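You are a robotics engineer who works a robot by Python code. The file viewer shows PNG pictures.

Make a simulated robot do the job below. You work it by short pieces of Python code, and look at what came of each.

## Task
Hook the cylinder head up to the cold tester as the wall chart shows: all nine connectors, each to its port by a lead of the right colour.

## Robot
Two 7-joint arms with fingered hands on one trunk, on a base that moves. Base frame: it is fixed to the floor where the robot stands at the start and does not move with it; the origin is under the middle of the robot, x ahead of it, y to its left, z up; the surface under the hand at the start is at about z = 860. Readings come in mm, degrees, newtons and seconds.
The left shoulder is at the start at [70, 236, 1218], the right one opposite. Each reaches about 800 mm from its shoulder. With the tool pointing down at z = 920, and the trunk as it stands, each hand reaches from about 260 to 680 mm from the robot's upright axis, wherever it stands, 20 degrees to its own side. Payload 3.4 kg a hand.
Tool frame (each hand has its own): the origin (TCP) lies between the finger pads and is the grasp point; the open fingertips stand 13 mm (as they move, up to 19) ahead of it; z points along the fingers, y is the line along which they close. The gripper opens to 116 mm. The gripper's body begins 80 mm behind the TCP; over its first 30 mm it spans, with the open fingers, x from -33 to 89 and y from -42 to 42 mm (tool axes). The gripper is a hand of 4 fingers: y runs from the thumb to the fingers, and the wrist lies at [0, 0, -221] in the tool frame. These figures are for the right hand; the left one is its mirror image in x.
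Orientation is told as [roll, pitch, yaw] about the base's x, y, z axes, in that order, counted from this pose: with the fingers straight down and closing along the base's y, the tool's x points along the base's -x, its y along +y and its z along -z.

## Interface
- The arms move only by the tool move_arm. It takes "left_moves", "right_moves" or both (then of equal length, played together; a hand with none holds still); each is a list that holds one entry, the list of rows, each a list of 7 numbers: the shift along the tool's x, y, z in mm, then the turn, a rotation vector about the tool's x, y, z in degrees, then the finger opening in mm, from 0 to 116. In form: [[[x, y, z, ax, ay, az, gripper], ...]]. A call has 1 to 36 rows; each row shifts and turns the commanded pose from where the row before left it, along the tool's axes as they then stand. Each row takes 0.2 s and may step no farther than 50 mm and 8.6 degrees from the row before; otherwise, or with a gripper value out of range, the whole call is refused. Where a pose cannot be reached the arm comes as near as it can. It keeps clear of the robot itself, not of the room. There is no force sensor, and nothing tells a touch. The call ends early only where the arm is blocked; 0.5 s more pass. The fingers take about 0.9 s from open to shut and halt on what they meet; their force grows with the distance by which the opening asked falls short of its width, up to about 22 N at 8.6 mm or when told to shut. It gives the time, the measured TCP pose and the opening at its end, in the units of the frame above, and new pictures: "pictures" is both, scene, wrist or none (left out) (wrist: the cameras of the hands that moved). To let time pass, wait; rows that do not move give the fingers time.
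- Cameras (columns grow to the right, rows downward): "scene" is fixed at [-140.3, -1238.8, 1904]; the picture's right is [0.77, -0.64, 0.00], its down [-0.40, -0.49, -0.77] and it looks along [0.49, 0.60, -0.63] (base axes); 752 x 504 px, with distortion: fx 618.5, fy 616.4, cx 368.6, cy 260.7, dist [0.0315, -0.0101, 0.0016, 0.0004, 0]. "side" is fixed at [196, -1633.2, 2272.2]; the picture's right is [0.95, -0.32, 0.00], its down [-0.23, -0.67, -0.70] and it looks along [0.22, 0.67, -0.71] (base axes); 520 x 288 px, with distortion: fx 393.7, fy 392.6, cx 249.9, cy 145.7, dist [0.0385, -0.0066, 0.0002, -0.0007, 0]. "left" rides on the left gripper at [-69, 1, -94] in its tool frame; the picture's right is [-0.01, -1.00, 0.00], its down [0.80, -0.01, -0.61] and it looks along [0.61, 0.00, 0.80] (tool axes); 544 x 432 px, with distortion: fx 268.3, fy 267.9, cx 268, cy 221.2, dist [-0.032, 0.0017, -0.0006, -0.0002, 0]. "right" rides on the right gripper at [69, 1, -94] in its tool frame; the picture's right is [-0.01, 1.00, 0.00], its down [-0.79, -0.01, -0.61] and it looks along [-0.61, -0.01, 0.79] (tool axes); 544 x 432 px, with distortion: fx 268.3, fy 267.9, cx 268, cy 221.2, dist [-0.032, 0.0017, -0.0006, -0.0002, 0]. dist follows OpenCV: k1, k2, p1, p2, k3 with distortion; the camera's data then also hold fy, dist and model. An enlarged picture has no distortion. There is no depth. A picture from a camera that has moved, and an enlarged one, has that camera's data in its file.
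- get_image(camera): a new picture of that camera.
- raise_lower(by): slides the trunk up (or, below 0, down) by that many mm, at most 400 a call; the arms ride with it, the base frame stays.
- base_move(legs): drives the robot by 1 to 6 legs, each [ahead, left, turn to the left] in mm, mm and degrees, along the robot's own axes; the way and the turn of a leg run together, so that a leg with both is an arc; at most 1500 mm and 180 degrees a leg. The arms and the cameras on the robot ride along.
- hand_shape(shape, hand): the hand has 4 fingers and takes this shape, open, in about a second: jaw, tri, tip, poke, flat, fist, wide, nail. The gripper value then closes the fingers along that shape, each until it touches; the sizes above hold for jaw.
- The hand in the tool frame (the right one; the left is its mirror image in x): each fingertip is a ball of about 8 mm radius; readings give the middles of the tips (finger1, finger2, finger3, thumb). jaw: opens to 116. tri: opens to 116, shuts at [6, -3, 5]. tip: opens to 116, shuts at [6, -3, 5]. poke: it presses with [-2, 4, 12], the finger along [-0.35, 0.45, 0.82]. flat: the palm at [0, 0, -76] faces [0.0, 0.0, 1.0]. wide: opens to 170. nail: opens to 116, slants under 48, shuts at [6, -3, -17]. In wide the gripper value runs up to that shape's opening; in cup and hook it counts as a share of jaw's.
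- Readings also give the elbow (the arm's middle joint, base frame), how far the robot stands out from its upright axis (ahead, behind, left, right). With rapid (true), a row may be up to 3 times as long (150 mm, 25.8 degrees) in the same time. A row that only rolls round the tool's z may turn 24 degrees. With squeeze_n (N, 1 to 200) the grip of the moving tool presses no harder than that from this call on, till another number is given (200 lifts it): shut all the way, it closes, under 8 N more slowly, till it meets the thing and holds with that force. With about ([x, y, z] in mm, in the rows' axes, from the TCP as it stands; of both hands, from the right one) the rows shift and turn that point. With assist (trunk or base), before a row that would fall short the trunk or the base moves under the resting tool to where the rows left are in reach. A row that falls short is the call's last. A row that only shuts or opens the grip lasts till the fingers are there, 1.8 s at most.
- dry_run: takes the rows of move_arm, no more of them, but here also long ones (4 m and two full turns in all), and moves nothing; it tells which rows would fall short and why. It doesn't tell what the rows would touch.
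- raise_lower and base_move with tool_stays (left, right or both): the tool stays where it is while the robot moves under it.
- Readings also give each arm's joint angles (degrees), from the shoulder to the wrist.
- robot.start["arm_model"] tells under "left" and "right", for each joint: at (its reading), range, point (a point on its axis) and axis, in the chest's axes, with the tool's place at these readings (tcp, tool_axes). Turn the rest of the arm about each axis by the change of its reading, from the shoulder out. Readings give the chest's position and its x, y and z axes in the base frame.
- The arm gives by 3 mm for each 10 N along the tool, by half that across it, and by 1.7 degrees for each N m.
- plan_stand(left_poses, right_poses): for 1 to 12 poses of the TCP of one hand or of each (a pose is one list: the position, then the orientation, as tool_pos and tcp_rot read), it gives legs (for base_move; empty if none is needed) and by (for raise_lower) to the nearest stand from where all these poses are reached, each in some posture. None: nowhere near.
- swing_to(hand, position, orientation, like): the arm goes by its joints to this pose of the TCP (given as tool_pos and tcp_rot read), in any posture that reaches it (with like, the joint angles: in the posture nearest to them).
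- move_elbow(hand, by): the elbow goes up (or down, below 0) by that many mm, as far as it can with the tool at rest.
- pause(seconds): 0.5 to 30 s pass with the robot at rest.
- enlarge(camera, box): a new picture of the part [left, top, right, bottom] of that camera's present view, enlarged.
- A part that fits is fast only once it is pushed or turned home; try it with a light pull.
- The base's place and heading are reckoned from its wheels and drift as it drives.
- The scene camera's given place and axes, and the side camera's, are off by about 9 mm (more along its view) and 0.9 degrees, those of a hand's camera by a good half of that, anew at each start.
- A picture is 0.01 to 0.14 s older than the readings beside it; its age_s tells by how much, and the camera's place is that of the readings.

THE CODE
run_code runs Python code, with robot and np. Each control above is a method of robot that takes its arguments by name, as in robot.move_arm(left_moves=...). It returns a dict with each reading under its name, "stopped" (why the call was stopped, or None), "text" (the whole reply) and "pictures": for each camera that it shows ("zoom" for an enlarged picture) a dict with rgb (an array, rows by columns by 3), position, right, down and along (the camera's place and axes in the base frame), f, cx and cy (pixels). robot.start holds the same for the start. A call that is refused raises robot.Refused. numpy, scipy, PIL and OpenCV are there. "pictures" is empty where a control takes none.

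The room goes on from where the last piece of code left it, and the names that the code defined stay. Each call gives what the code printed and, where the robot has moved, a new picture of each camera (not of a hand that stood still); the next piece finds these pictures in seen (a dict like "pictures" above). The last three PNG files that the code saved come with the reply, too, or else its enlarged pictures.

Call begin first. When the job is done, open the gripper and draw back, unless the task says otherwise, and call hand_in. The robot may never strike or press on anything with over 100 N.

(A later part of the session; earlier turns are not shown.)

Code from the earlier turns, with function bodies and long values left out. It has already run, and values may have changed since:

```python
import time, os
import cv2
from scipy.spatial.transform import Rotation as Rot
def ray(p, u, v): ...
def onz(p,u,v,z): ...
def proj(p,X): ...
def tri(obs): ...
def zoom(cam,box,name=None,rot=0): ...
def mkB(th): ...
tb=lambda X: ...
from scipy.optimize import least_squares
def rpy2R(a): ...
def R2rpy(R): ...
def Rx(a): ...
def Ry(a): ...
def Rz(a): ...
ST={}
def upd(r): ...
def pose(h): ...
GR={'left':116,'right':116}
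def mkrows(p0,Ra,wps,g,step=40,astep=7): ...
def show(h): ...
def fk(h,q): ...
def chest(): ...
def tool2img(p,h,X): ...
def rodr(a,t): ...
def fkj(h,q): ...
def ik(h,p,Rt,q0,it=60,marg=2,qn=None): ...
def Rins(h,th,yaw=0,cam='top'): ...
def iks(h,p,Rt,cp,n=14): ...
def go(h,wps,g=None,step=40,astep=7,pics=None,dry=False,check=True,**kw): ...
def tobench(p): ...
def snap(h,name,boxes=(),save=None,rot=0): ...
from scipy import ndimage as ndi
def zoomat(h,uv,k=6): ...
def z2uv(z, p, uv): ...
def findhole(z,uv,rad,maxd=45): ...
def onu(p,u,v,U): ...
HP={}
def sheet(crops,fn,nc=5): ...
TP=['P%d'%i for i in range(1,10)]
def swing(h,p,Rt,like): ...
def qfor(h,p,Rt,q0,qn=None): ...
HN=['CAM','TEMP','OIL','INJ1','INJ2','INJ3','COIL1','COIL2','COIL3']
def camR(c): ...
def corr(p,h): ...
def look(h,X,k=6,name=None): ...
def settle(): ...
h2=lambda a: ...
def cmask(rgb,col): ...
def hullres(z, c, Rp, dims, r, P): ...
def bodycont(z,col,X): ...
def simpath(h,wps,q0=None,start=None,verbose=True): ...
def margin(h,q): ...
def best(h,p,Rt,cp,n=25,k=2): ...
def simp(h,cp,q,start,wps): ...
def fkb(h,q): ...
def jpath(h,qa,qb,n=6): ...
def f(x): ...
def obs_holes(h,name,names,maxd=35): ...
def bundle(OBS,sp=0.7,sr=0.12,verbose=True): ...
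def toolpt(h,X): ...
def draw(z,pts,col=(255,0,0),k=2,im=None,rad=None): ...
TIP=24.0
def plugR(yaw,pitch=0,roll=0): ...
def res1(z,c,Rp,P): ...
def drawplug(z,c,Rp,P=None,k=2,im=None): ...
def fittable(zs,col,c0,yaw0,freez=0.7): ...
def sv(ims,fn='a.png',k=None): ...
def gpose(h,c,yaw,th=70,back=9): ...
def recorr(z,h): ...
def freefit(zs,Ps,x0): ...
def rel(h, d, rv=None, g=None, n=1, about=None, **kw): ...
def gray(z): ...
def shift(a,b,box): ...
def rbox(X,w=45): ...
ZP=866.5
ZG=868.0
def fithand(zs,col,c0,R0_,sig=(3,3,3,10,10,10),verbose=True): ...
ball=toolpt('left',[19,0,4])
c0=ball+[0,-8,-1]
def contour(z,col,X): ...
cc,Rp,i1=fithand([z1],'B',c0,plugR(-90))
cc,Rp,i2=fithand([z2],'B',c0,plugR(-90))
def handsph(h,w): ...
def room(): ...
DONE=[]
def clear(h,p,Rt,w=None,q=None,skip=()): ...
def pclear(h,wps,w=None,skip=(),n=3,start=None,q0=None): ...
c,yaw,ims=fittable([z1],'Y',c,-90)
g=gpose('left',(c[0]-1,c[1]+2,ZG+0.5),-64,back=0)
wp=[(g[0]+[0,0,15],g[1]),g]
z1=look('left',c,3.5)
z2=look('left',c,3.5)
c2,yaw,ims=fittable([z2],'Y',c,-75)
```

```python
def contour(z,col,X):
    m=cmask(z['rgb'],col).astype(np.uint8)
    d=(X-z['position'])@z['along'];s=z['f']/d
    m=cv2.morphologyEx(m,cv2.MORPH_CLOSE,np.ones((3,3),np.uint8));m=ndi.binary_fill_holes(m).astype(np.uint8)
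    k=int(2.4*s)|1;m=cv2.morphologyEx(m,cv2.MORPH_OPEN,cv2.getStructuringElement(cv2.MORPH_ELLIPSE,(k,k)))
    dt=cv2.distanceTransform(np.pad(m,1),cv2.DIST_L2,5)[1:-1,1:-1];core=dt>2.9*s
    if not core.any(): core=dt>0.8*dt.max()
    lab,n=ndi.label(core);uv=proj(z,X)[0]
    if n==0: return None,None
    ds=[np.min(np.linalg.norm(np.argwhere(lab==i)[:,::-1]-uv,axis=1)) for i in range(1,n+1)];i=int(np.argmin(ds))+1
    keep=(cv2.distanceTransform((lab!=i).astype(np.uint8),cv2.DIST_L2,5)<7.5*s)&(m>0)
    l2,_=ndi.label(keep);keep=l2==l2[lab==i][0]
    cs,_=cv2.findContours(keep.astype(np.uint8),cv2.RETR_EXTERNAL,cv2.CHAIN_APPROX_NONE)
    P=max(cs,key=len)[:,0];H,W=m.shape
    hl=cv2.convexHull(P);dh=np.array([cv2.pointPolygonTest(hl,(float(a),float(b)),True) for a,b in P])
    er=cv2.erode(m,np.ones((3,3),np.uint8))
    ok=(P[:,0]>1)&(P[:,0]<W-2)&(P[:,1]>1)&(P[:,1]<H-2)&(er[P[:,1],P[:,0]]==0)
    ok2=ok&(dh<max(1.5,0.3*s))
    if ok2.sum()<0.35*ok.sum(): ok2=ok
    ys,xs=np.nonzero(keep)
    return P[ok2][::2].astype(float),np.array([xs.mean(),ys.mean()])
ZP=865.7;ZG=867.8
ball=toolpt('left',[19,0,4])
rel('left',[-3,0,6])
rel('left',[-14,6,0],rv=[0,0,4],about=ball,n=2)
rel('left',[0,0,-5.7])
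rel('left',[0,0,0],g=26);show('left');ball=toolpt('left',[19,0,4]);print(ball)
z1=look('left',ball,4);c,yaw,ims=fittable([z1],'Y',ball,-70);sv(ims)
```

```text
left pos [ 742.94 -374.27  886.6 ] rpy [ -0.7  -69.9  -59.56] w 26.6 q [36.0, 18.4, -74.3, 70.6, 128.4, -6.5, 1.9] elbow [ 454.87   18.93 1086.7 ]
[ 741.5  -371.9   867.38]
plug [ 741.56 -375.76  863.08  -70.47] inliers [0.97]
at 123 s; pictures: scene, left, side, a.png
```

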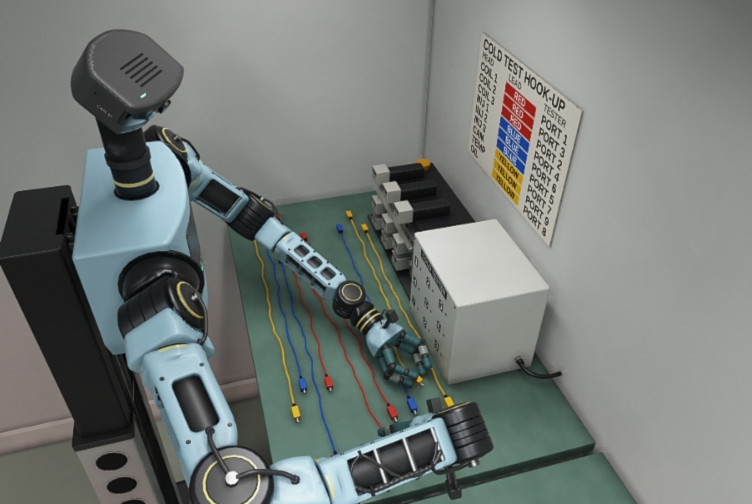

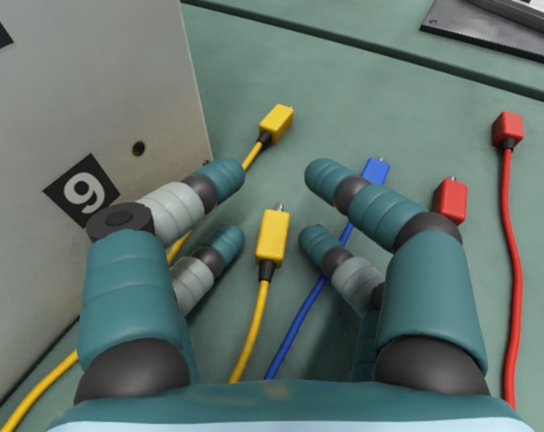

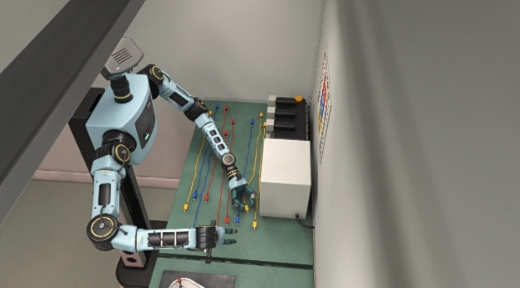

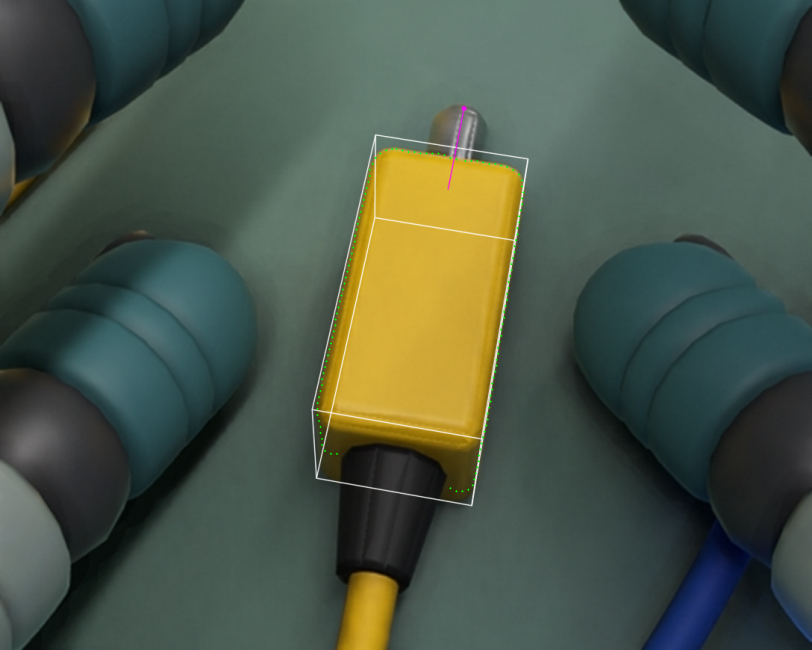

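```python
DIM=np.array([28.,14,14]);RR=2.0;ZP=866.3
c,yaw,ims=fittable([z1],'Y',ball,-70,5);c,yaw,ims=fittable([z1],'Y',ball,-70,0.05)
g=gpose('left',(c[0],c[1],ZG),yaw+1,back=8.5)
pclear('left',[g],w=26,skip=['table'])
p,Rc=pose('left')
go('left',[(p+[0,0,2],Rc),(g[0]+[0,0,2],g[1]),g],g=26);ball=toolpt('left',[19,0,4]);print(ball)
rel('left',[0,0,0],g=18)
rel('left',[0,0,0],g=5);print(ST['left_gripper_width'],ST['left_fingertips'])
rel('left',[-8,0,35],n=3);ball=toolpt('left',[19,0,4]);print(ball)
c0=ball+Rz(yaw)[:,0]*8.5-[0,0,1]
z1=look('left',c0,5);cc,Rp,i1=fithand([z1],'Y',c0,plugR(yaw));print(Rp.T@(ball-cc));sv(i1)
def obspose(X,dist,az,el,h='right',roll=0):
    # camera at dist from X, looking along azimuth az (deg from +u), el deg downward; camera on the underside ('back')
    th=90-el-37.3;Rt=Rins(h,th,az,'back')
    d=Rz(az)@np.array([np.cos(np.radians(el)),0,-np.sin(np.radians(el))])
    return np.array(X,float)-d*dist-Rt@np.array([73,0,-98.]),Rt
for el in(15,25):
  for az in(55,65):
    o=obspose(HP['P7']-[20,0,0],260,az,el);print(el,az,o[0]);pclear('right',[o])
```

```text
plug [ 741.2  -375.02  864.5   -70.5 ] inliers [0.97]
plug [ 741.19 -374.99  864.54  -70.49] inliers [0.97]
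left clear [('tester', 17.7), ('rail', 107.3), ('body', 113.1)] ikerr 0.0 q [ 36.  16. -69.  64. 128. -22.  -4.]
[ 738.46 -366.37  868.88]
10.9 [[-19.1, 3.9, 0.9], [18.3, 10.4, 4.4], [19.3, -13.0, 3.5], [-18.5, -7.2, 1.6]]
[ 730.33 -365.47  903.88]
plug [ 733.69 -377.95  899.8 ] rpy [ -1.42  15.19 -70.08] inl [0.76]
[-13.49   1.08   0.59]
15 55 [ 702.74 -319.36  946.69]
right clear [('tester', 24.9), ('table', 65.1), ('plate', 208.3)] ikerr 0.0 q [ 33.  39. -56. 108.  49. -57. -91.]
15 65 [ 722.89 -330.99  946.69]
right clear [('tester', 1.7), ('table', 65.1), ('body', 213.7)] ikerr 0.0 q [  37.   39.  -55.  100.   64.  -57. -111.]
25 55 [ 707.33 -312.8   969.34]
right clear [('tester', 19.7), ('table', 90.2), ('body', 205.8)] ikerr 0.0 q [ 43.  33. -59. 105.  52. -72. -87.]
25 65 [ 726.27 -323.74  969.34]
right clear [('tester', -2.1), ('table', 90.2), ('body', 204.8)] ikerr 0.0 q [  46.   33.  -58.   98.   61.  -71. -104.]
at 132 s; pictures: scene, left, side, a.png
```

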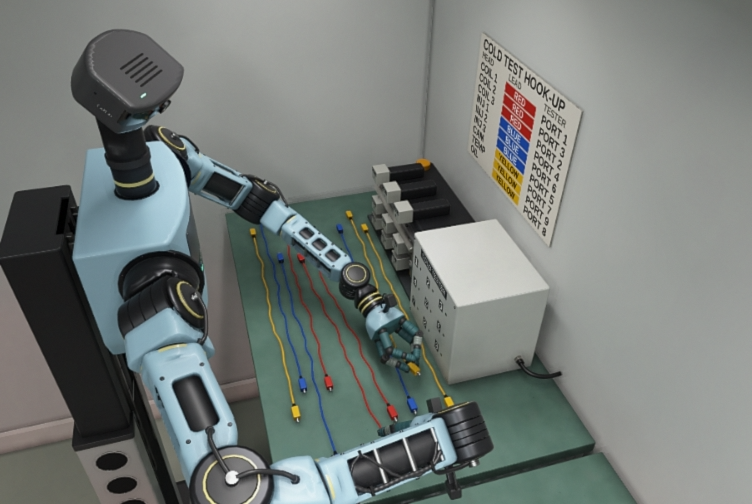

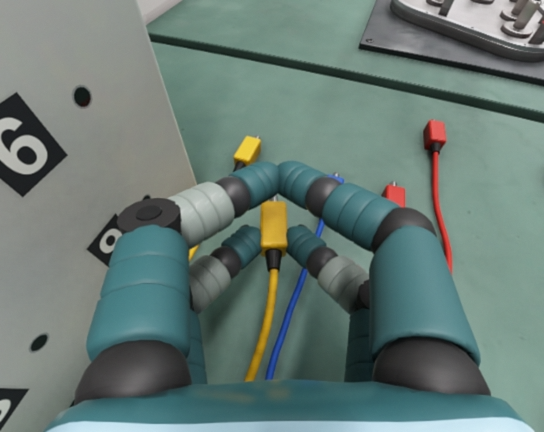

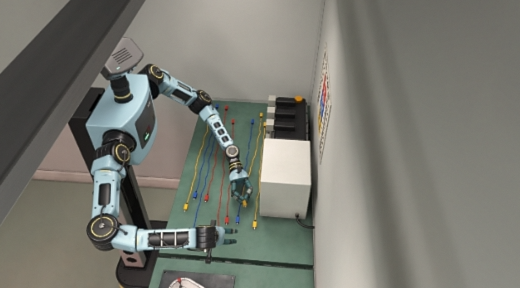

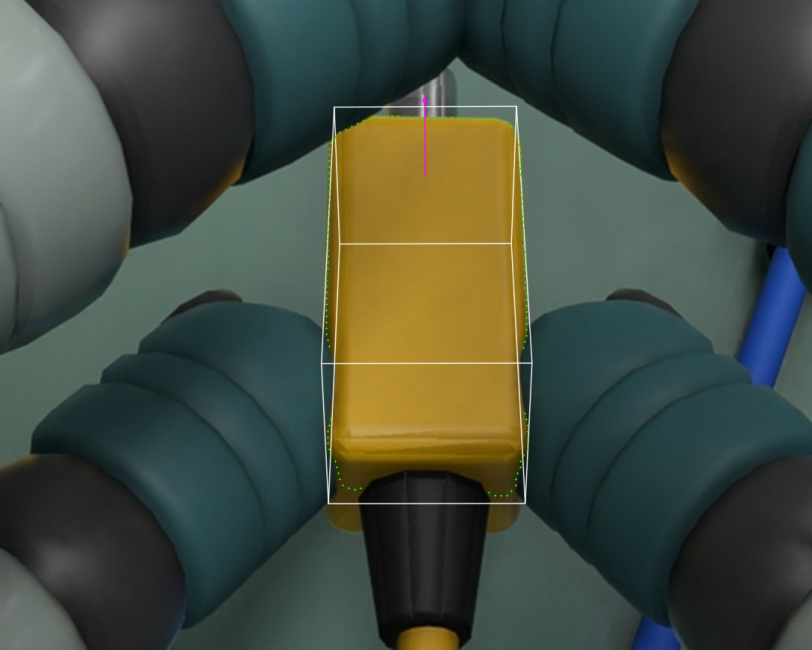

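```python
rgb=z1['rgb'];k=544/812
for nm,(x,y) in dict(rear=(345,520),rear2=(503,515),top=(420,300),table=(600,200),finger=(280,400),tshadow=(330,560),boot=(400,550)).items(): print(nm,rgb[int(y*k),int(x*k)])
YAWP=0.37
def inspose(n,gap,back=8.5,th=70):
    Rp=plugR(YAWP);c=HP[n]-Rp[:,0]*(TIP+gap)
    return gpose('left',c+[0,0,1.5],YAWP,th,back)
g=inspose('P7',20)
mid=gpose('left',(725,-270,915),-35)
wp=[mid,(g[0]-[15,0,0],g[1]),g];pclear('left',wp)
go('left',wp,step=30,astep=6);show('left')
o=obspose(HP['P7']-[15,0,0],340,72,15);print(o[0]);pclear('right',[o])
go('right',[o]);show('right')
X=HP['P7']-[25,0,0]
z1=look('left',X,4);z2=look('right',X,6)
sv([z1['rgb'],z2['rgb'][::-1,::-1]])
```

```text
rear [75 61 13]
rear2 [73 62 24]
top [175 136  42]
table [ 91 113 104]
finger [53 80 83]
tshadow [63 82 76]
boot [23 24 23]
left clear [('tester', 31.4), ('table', 38.6), ('plate', 91.9)] ikerr 0.1 q [ 39.  28. -88.  99. 148.  72.   8.]
left pos [ 749.77 -210.46  934.  ] rpy [  0.6  -69.8   -0.16] w 10.9 q [37.5, 28.8, -86.3, 99.7, 147.6, 72.2, 7.3] elbow [ 446.41   64.25 1101.  ]
[ 719.17 -410.45  967.39]
right clear [('tester', 8.7), ('table', 85.8), ('wallB', 220.5)] ikerr 0.0 q [  37.   50.  -49.  100.   82.  -60. -130.]
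right pos [ 720.28 -406.2   967.8 ] rpy [  0.2  -37.9   72.04] w 115.8 q [36.9, 49.8, -50.1, 100.4, 81.4, -59.8, -129.4] elbow [ 422.85 -708.85 1151.7 ]
at 138 s; pictures: scene, right, left, side, a.png
```

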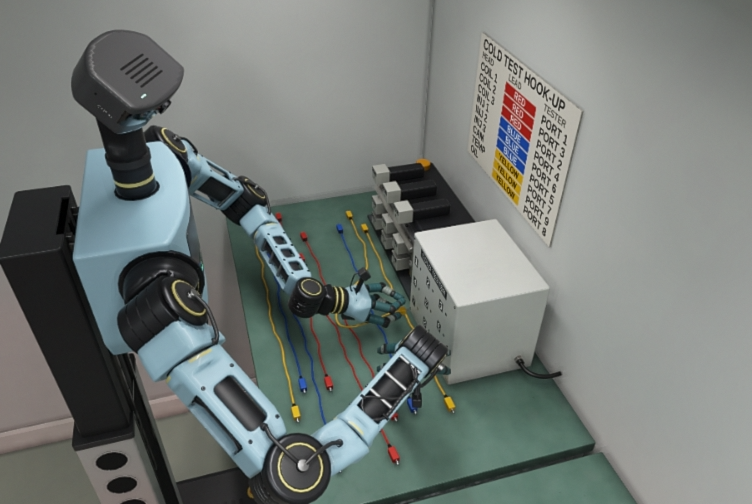

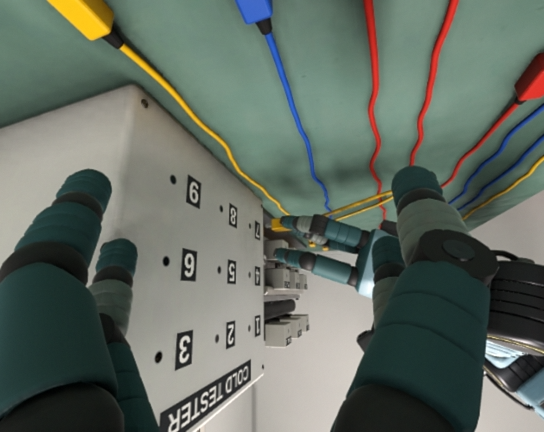

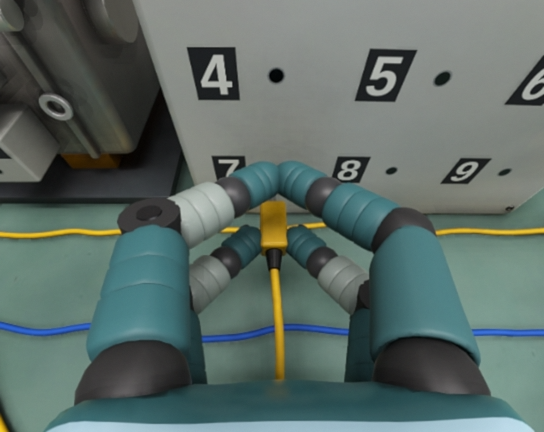

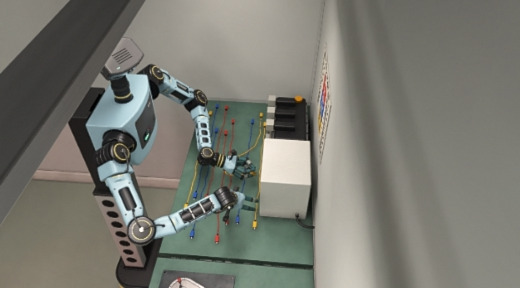

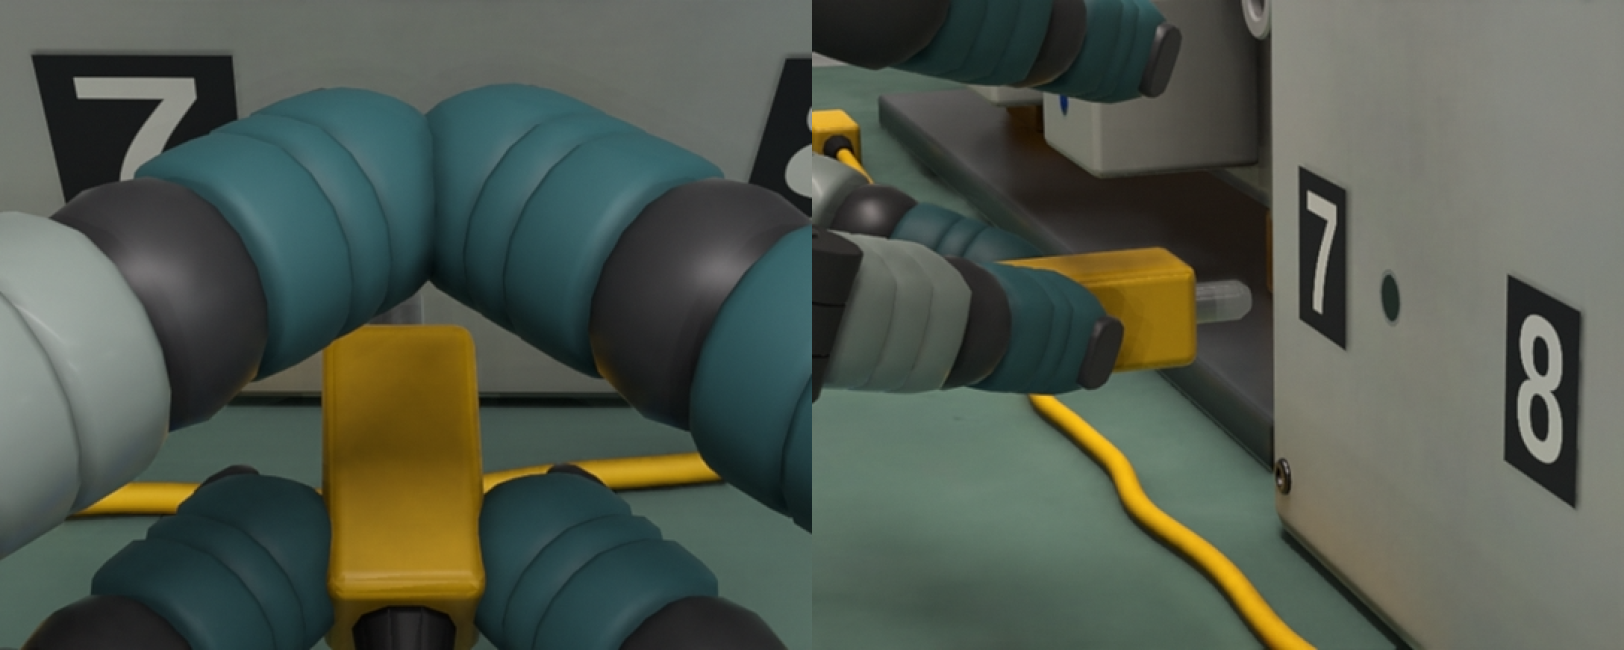

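```python
def setpose(z,p):
    q=dict(z)
    for k in('position','right','down','along'): q[k]=p[k]
    return q
def register(h,n,nmax=4,verbose=True):
    p=corr(tobench(robot.get_image(camera=h)['pictures'][h]),h)
    cand=sorted([m for m in TP+HN if m not in DONE],key=lambda m:np.linalg.norm(HP[m]-HP[n]))
    ob=[];tried=0
    for m in cand:
        X=HP[m];d=(X-p['position'])@p['along'];uv=proj(p,X)[0]
        if d<30 or not(12<uv[0]<532 and 12<uv[1]<420): continue
        if tried>=9 or len(ob)>=nmax: break
        tried+=1
        z=setpose(zoomat(h,uv),p);c=proj(z,X)[0];vd=(X-p['position'])/np.linalg.norm(X-p['position'])
        f=findhole(z,c,z['f']*3.3/d*np.sqrt(abs(vd[0])),maxd=max(12,z['f']/d*3.2))
        if f is None: continue
        xy=np.array([(f[0][0]-z['cx'])/z['f'],(f[0][1]-z['cy'])/z['f']])
        # expected area check
        a=np.linspace(0,2*np.pi,24,endpoint=False);e=proj(z,X+3.5*np.stack([0*a,np.cos(a),np.sin(a)],1));ar=cv2.contourArea(e.astype(np.float32))
        ratio=np.pi*f[1].prod()/ar
        if 0.72<ratio<1.35: ob.append((m,xy,round(ratio,2)))
    if not ob: print(h,'NO HOLES');return p,None
    Rc=camR(p)
    def pz(x): return p['position']+Rc@x[:3],Rc@Rot.from_rotvec(np.radians(x[3:])).as_matrix()
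    def f(x):
        C,Rn=pz(x);e=[]
        for m,xy,_ in ob:
            Xc=(HP[m]-C)@Rn;e+=list((Xc[:2]/Xc[2]-xy)*1600/0.5)
        return np.r_[e,x/[.9,.9,.9,.13,.13,.13]]
    s=least_squares(f,np.zeros(6),loss='soft_l1',f_scale=2);C,Rn=pz(s.x)
    q=dict(p);q['position']=C;q['right'],q['down'],q['along']=Rn.T
    if verbose: print(' ',h,[(m,float(r)) for m,_,r in ob],'d',s.x,'res px',round(float(np.abs(s.fun[:-6]).max()*0.5),1))
    return q,ob
def edgepts(z,col):
    m=cmask(z['rgb'],col).astype(np.uint8)
    m=cv2.morphologyEx(m,cv2.MORPH_CLOSE,np.ones((3,3),np.uint8));m=ndi.binary_fill_holes(m).astype(np.uint8)
    m=cv2.morphologyEx(m,cv2.MORPH_OPEN,np.ones((3,3),np.uint8))
    cs,_=cv2.findContours(m,cv2.RETR_EXTERNAL,cv2.CHAIN_APPROX_NONE);H,W=m.shape
    P=np.vstack([c[:,0] for c in cs if len(c)>30]).astype(float)
    return P[(P[:,0]>1)&(P[:,0]<W-2)&(P[:,1]>1)&(P[:,1]<H-2)]
def irls(fun,x0,prior,scales):
    x=np.array(x0,float)
    for sc in scales:
        for it in range(3):
            r=fun(x);w=1/(1+(r/sc)**2);w=np.where(r<-2.5*sc,w*0.2,w)
            s=least_squares(lambda y:np.r_[fun(y)*w/max(sc,0.12)*0.35,prior(y)],x,max_nfev=6);x=s.x
    return x,s
def fithand(zs,col,c0,R0_,sig=(2,2,2,3,6,5),verbose=True,scales=(1.5,0.8,0.4,0.2,0.12),gate=4):
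    Ps=[]
    for z in zs:
        P=edgepts(z,col);P=P[np.abs(res1(z,c0,R0_,P))<gate];Ps.append(P[::max(1,len(P)//250)])
    sig=np.array(sig,float);Rf=lambda x:R0_@Rot.from_rotvec(np.radians(x[3:6])).as_matrix()
    fun=lambda x:np.concatenate([res1(z,c0+x[:3],Rf(x),P) for z,P in zip(zs,Ps)])
    x,s=irls(fun,np.zeros(6),lambda y:y/sig,scales)
    c,Rp=c0+x[:3],Rf(x);rs=[res1(z,c,Rp,P) for z,P in zip(zs,Ps)]
    if verbose: print('  plug',c,'rpy',Rot.from_matrix(Rp).as_euler('xyz',degrees=True),'inl',[round(float((np.abs(r)<0.25).mean()),2) for r in rs])
    return c,Rp,[drawplug(z,c,Rp,P[np.abs(r)<0.3]) for z,P,r in zip(zs,Ps,rs)]
INH={}
def inhand_default(back=8.5,th=70):
    p,Rt=gpose('left',(0,0,1.3),0,th,back);INH['c']=Rt.T@(-p);INH['R']=Rt.T
def measure(n,col,fn='a.png',keep=True,obs='right'):
    t,Rt=pose('left');c0=t+Rt@INH['c'];R0_=Rt@INH['R']
    zs=[]
    for h,k in(('left',5),(obs,6)):
        p,ob=register(h,n)
        zs.append(setpose(zoomat(h,proj(p,c0+R0_[:,0]*(2 if h=='left' else 12))[0],k),p))
    c,Rp,ims=fithand(zs,col,c0,R0_)
    if keep: INH['c']=Rt.T@(c-t);INH['R']=Rt.T@Rp
    A=plugR(YAWP);tip=c+Rp[:,0]*TIP;d=A.T@(tip-HP[n]);ax=A.T@Rp[:,0]
    yaw=np.degrees(np.arctan2(ax[1],ax[0]));up=np.degrees(np.arcsin(ax[2]))
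    print(n,'tip-hole',d,'yaw',round(yaw,2),'nose up',round(up,2),'ball in plug',Rp.T@(toolpt('left',[19,0,4])-c))
    a=np.linspace(0,2*np.pi,12,endpoint=False)
    for z,im in zip(zs,ims): draw(z,HP[n],(255,0,0),im=im)
    sv([ims[0],ims[1][::-1,::-1]],fn)
    return dict(d=d,tip=tip,Rp=Rp,c=c,yaw=yaw,up=up,zs=zs)
inhand_default()
t0=time.time();M=measure('P7','Y');print(time.time()-t0)
```

```text
left [('P4', 0.87), ('P8', 0.89), ('P5', 0.87), ('P9', 0.9)] d [-0.   -0.33 -0.44  0.    0.02 -0.02] res px 0.1
  right [('P7', 0.97), ('P4', 0.98), ('P8', 0.96), ('P5', 0.96)] d [ 0.32 -0.58  0.11  0.12  0.04 -0.04] res px 0.2
  plug [ 755.44 -209.91  913.91] rpy [0.19 0.06 2.36] inl [0.48, 0.67]
P7 tip-hole [-19.86   1.25   1.59] yaw 1.99 nose up -0.06 ball in plug [-8.3  -0.08  0.87]
10.546329975128174
at 138 s; pictures: a.png
```

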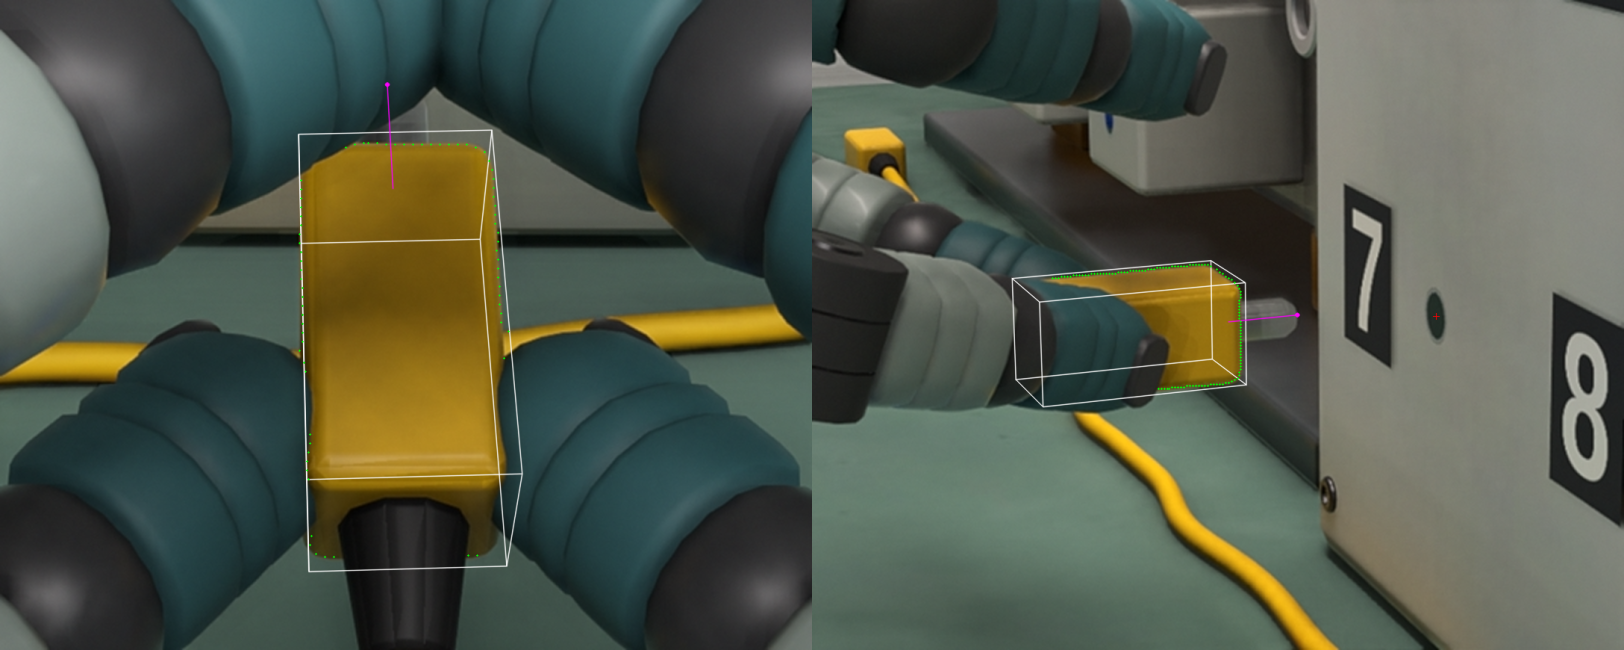

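```python
zs=M['zs'];c0=M['c'];R0_=plugR(1)
Ps=[]
for z in zs:
    P=edgepts(z,'Y');Ps.append(P[np.abs(res1(z,c0,R0_,P))<2])
Rf=lambda x:R0_@Rot.from_rotvec(np.radians(x[3:6])).as_matrix()
fun=lambda x:np.concatenate([hullres(z,c0+x[:3],Rf(x),x[6:9],x[9],P)+0.5*((c0-z['position'])@z['along'])/z['f'] for z,P in zip(zs,Ps)])
x0=np.r_[np.zeros(6),28,13.5,13.5,2]
x,s=irls(fun,x0,lambda y:(y-x0)/[2,2,2,3,5,5,1,1,1,1],(0.8,0.4,0.2,0.12,0.08));print(x,(np.abs(fun(x))<0.15).mean())
old=DIM.copy(),RR
DIM=x[6:9];RR=x[9]
ims=[drawplug(z,c0+x[:3],Rf(x),P[np.abs(res1(z,c0+x[:3],Rf(x),P))<0.15]) for z,P in zip(zs,Ps)];sv([ims[0],ims[1][::-1,::-1]])
print(c0+x[:3],Rot.from_matrix(Rf(x)).as_euler('xyz',degrees=True))
```

```text
[ 0.15  0.3  -0.12  1.03 -0.42  0.12 27.8  13.86 13.93  1.92] 0.5769603097773476
[ 755.59 -209.61  913.79] [ 1.03 -0.42  1.12]
at 138 s; pictures: a.png
```

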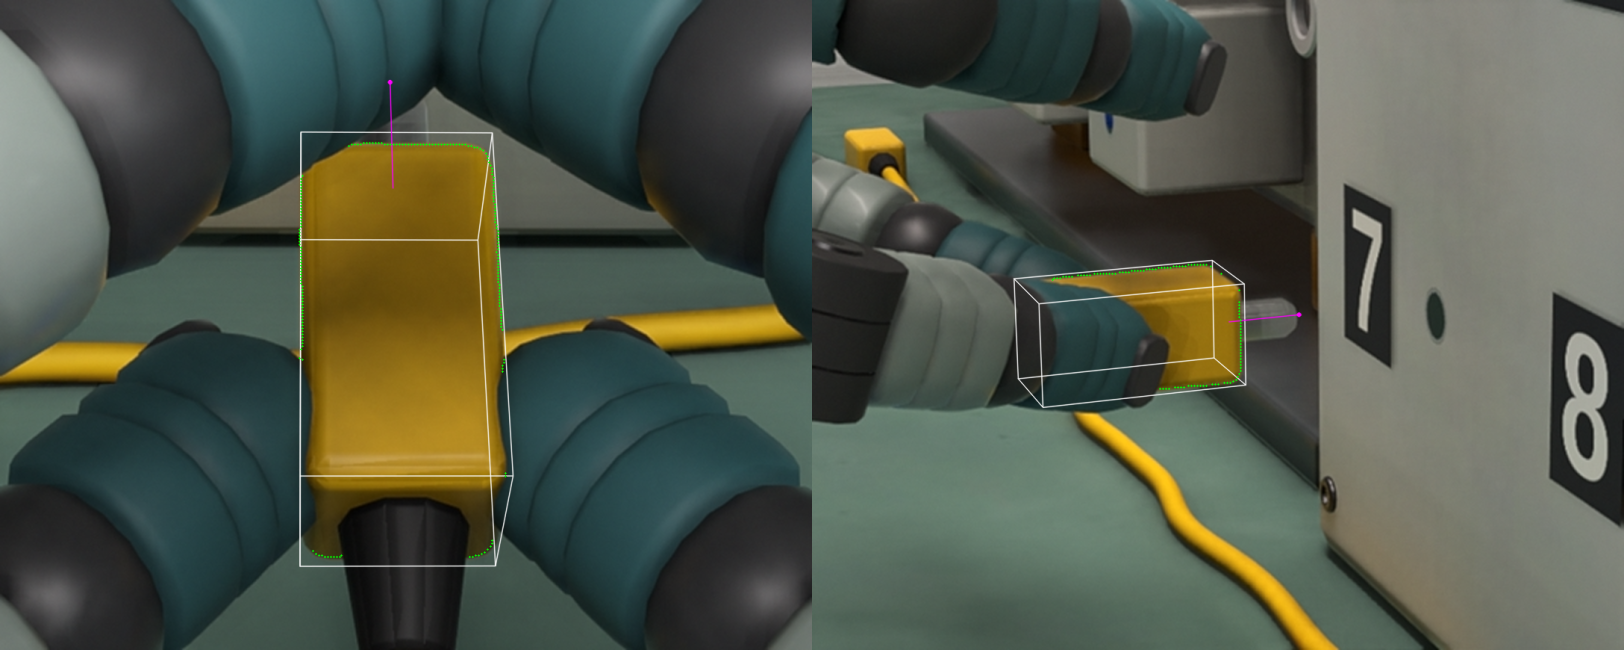

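```python
DIM=np.array([27.9,13.9,13.95]);RR=1.95;TIP=23.8
def edgepts(z,col):
    m=cmask(z['rgb'],col).astype(np.uint8)
    m=cv2.morphologyEx(m,cv2.MORPH_CLOSE,np.ones((3,3),np.uint8));m=ndi.binary_fill_holes(m).astype(np.uint8)
    m=cv2.morphologyEx(m,cv2.MORPH_OPEN,np.ones((3,3),np.uint8))
    cs,_=cv2.findContours(m,cv2.RETR_EXTERNAL,cv2.CHAIN_APPROX_NONE);H,W=m.shape
    P=np.vstack([c[:,0] for c in cs if len(c)>30])
    hsv=cv2.cvtColor(cv2.GaussianBlur(z['rgb'],(0,0),1),cv2.COLOR_RGB2HSV).astype(int)
    fg=((hsv[...,0]>82)&(hsv[...,0]<103)&(hsv[...,1]>68)).astype(np.uint8)
    fg=cv2.morphologyEx(fg,cv2.MORPH_OPEN,np.ones((5,5),np.uint8))
    df=cv2.distanceTransform(1-fg,cv2.DIST_L2,5)
    ok=(P[:,0]>1)&(P[:,0]<W-2)&(P[:,1]>1)&(P[:,1]<H-2)&(df[P[:,1],P[:,0]]>9)
    return P[ok].astype(float)
def irls(fun,x0,prior,scales):
    x=np.array(x0,float)
    for sc in scales:
        for it in range(3):
            r=fun(x);w=1/(1+(r/sc)**2)
            s=least_squares(lambda y:np.r_[fun(y)*w/max(sc,0.12)*0.35,prior(y)],x,max_nfev=6);x=s.x
    return x,s
def correct(M,gap,rot=True,dz=0):
    A=plugR(YAWP);ax=M['Rp'][:,0];rv=np.degrees(np.cross(ax,A[:,0])) if rot else np.zeros(3)
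    d=A@(np.array([-gap,0,dz])-M['d']);n=int(max(1,np.ceil(np.linalg.norm(d)/8),np.ceil(np.linalg.norm(rv)/3)))
    rel('left',d,rv=rv,about=M['tip'],n=n)
M=measure('P7','Y')
correct(M,3)
M=measure('P7','Y','b.png')
```

```text
left [('P4', 0.87), ('P8', 0.89), ('P5', 0.87), ('P9', 0.9)] d [-0.   -0.33 -0.44  0.    0.03 -0.02] res px 0.2
  right [('P7', 0.96), ('P4', 0.98), ('P8', 0.96), ('P5', 0.97)] d [ 0.31 -0.58  0.09  0.11  0.04 -0.03] res px 0.2
  plug [ 755.57 -209.64  913.85] rpy [0.52 0.01 1.05] inl [0.74, 0.88]
P7 tip-hole [-19.91   0.97   1.55] yaw 0.68 nose up -0.01 ball in plug [-8.43 -0.54  0.94]
  left [('P4', 0.88), ('P8', 0.91), ('P5', 0.89), ('P9', 0.92)] d [0.13 0.3  0.42 0.03 0.03 0.02] res px 0.2
  right [('P7', 0.95), ('P4', 0.94), ('P8', 0.96), ('P5', 0.96)] d [ 0.19 -0.74  0.2   0.1   0.05 -0.03] res px 0.1
  plug [ 773.22 -210.7   912.58] rpy [0.59 0.21 0.51] inl [0.73, 0.79]
P7 tip-hole [-2.27 -0.43  0.2 ] yaw 0.14 nose up -0.21 ball in plug [-7.88 -1.68  0.8 ]
at 139 s; pictures: scene, left, side, a.png, b.png
```

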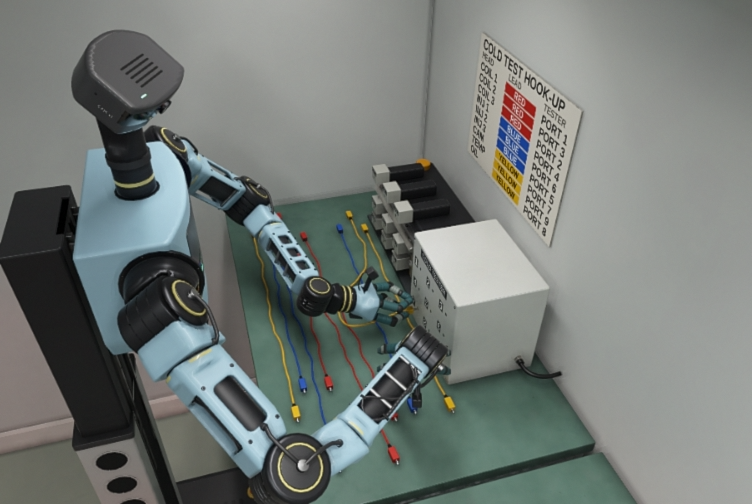

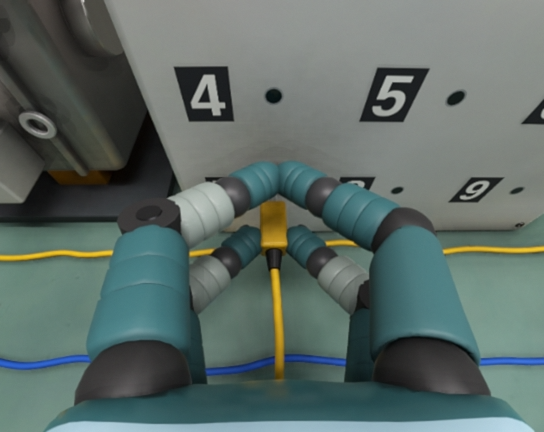

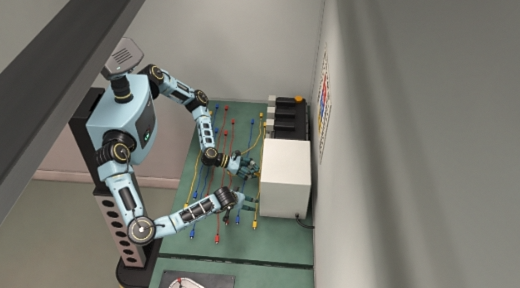

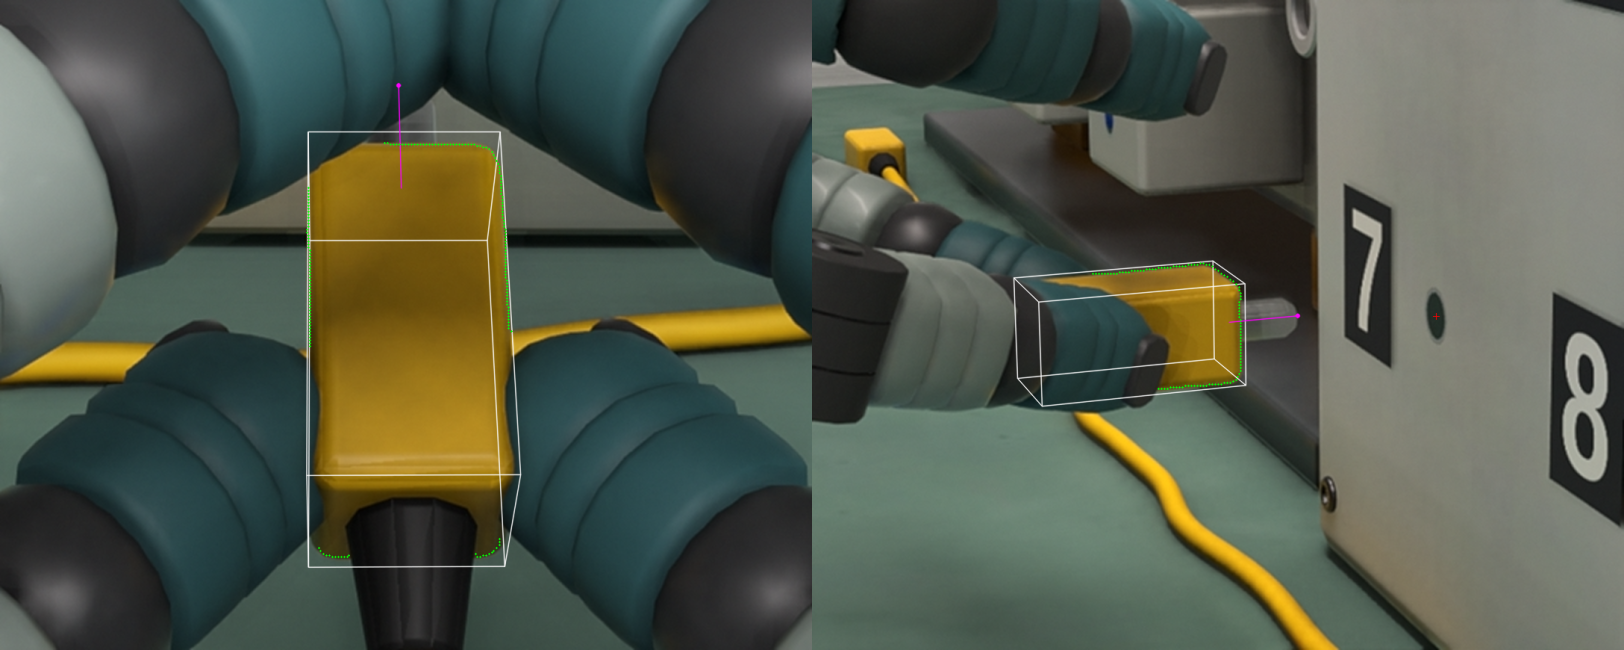

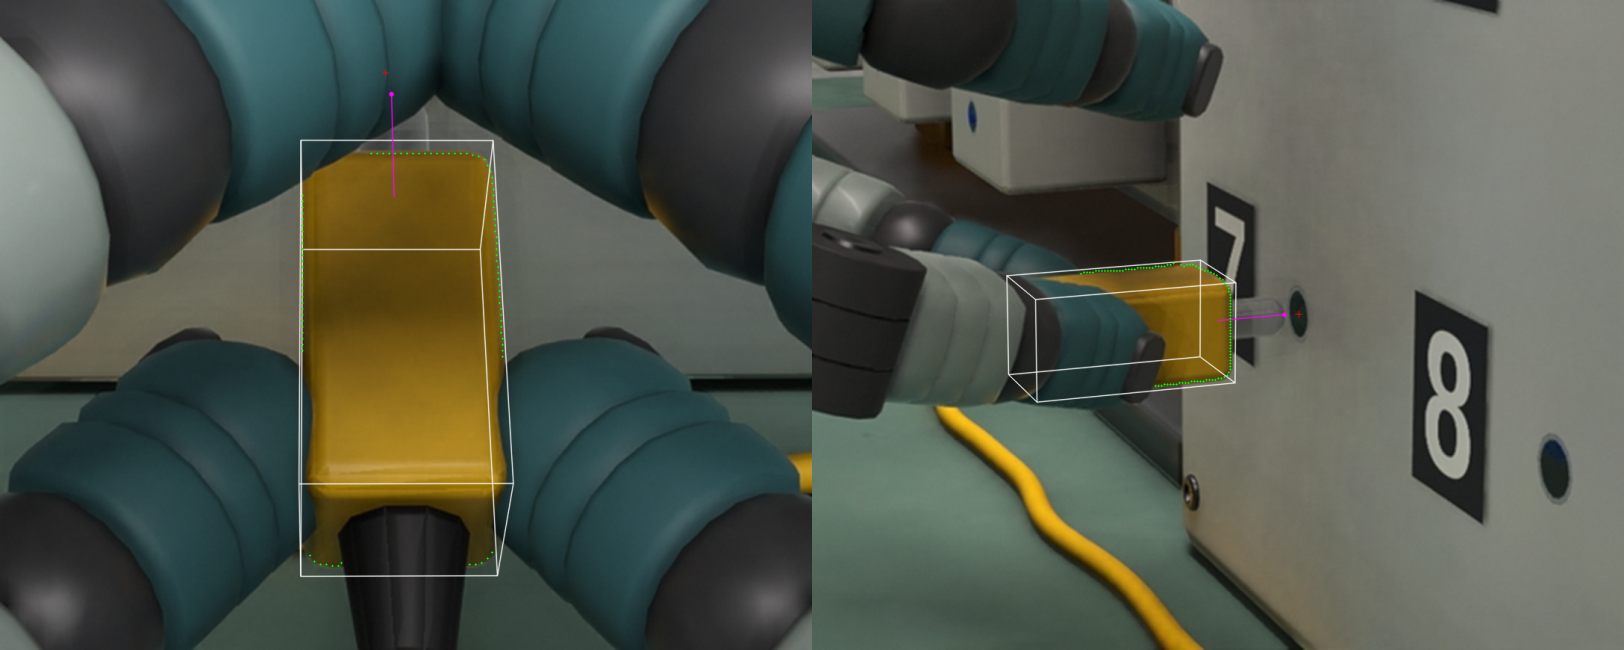

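```python
AX=plugR(YAWP)[:,0]
rel('left',AX*7+[0,0.4,-0.15],n=4)
M=measure('P7','Y')
print(ST['left_fingertips'])
```

```text
left [('P4', 0.88), ('P8', 0.89), ('P5', 0.87), ('P9', 0.91)] d [-0.59 -0.72 -0.26  0.02  0.07 -0.02] res px 0.2
  right [('P4', 0.95), ('P8', 0.96), ('P5', 0.96), ('P1', 0.98)] d [ 0.22 -0.7   0.12  0.1   0.04 -0.04] res px 0.1
  plug [ 777.46 -210.32  912.53] rpy [0.25 0.19 0.74] inl [0.64, 0.72]
P7 tip-hole [1.97 0.01 0.16] yaw 0.37 nose up -0.19 ball in plug [-8.87  0.07  0.63]
[[-19.1, 3.9, 0.9], [18.3, 10.4, 4.4], [19.3, -13.0, 3.5], [-18.5, -7.2, 1.6]]
at 140 s; pictures: scene, left, side, a.png
```

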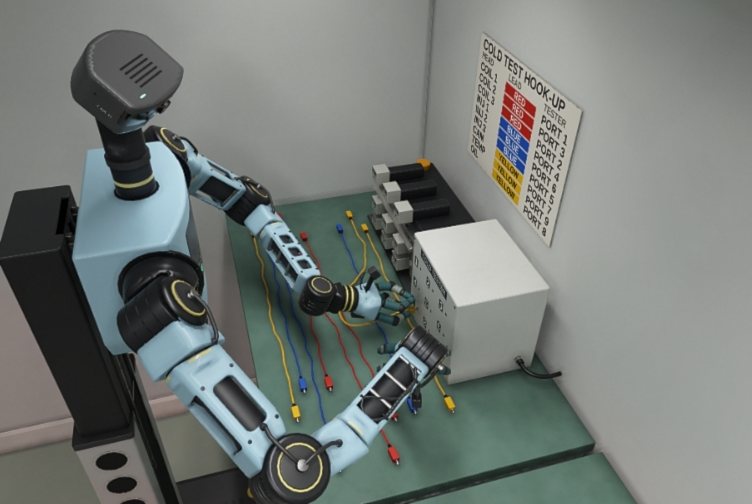

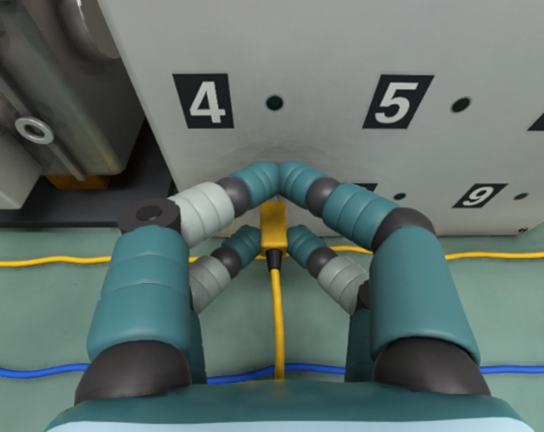

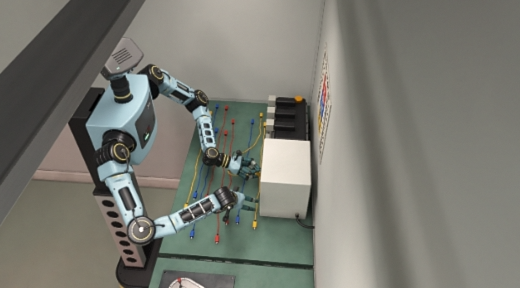

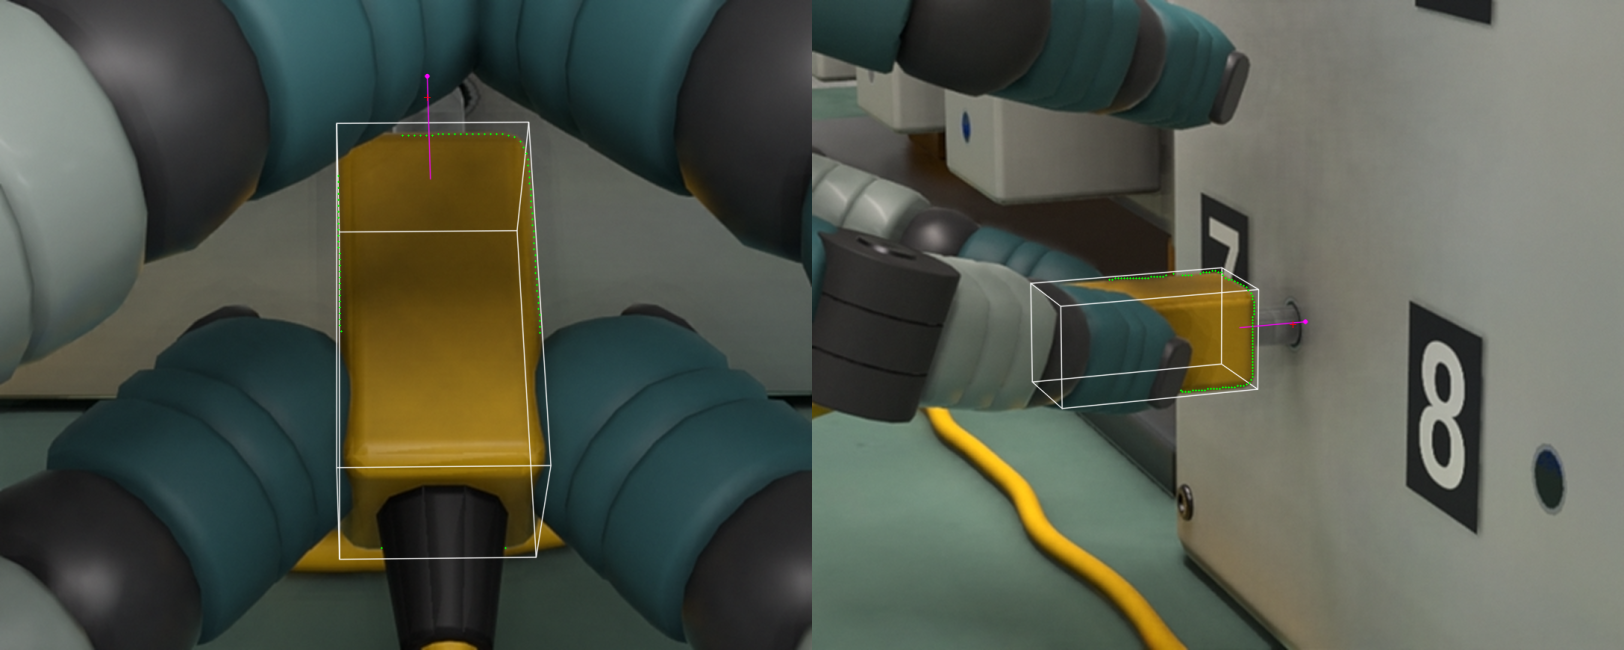

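```python
def quick(M,n,col,fn=None):
    # observer stays registered; re-measure with the observer alone (lateral position from the last full fit)
    z=setpose(zoomat('right',proj(M['pr'],M['c']+M['Rp'][:,0]*12)[0],6),M['pr'])
    return z
p0=pose('left')[0]
rel('left',AX*4,n=3);print(pose('left')[0]-p0)
M=measure('P7','Y')
print(ST['left_fingertips'])
```

```text
[3.42 0.41 1.5 ]
  left [('P4', 0.88), ('P8', 0.9), ('P5', 0.88), ('P9', 0.91)] d [-1.55 -1.1   0.32  0.01  0.03  0.02] res px 0.1
  right [('P4', 0.94), ('P8', 0.98), ('P5', 0.96), ('P1', 0.99)] d [ 0.51 -0.44  1.09  0.08  0.05  0.04] res px 0.1
  plug [ 779.71 -210.42  912.63] rpy [0.25 0.87 0.91] inl [0.61, 0.69]
P7 tip-hole [ 4.22 -0.03 -0.02] yaw 0.54 nose up -0.87 ball in plug [-7.75  0.59  1.94]
[[-19.1, 3.9, 0.9], [18.3, 10.4, 4.4], [19.3, -13.0, 3.5], [-18.5, -7.2, 1.6]]
at 141 s; pictures: scene, side, a.png
```

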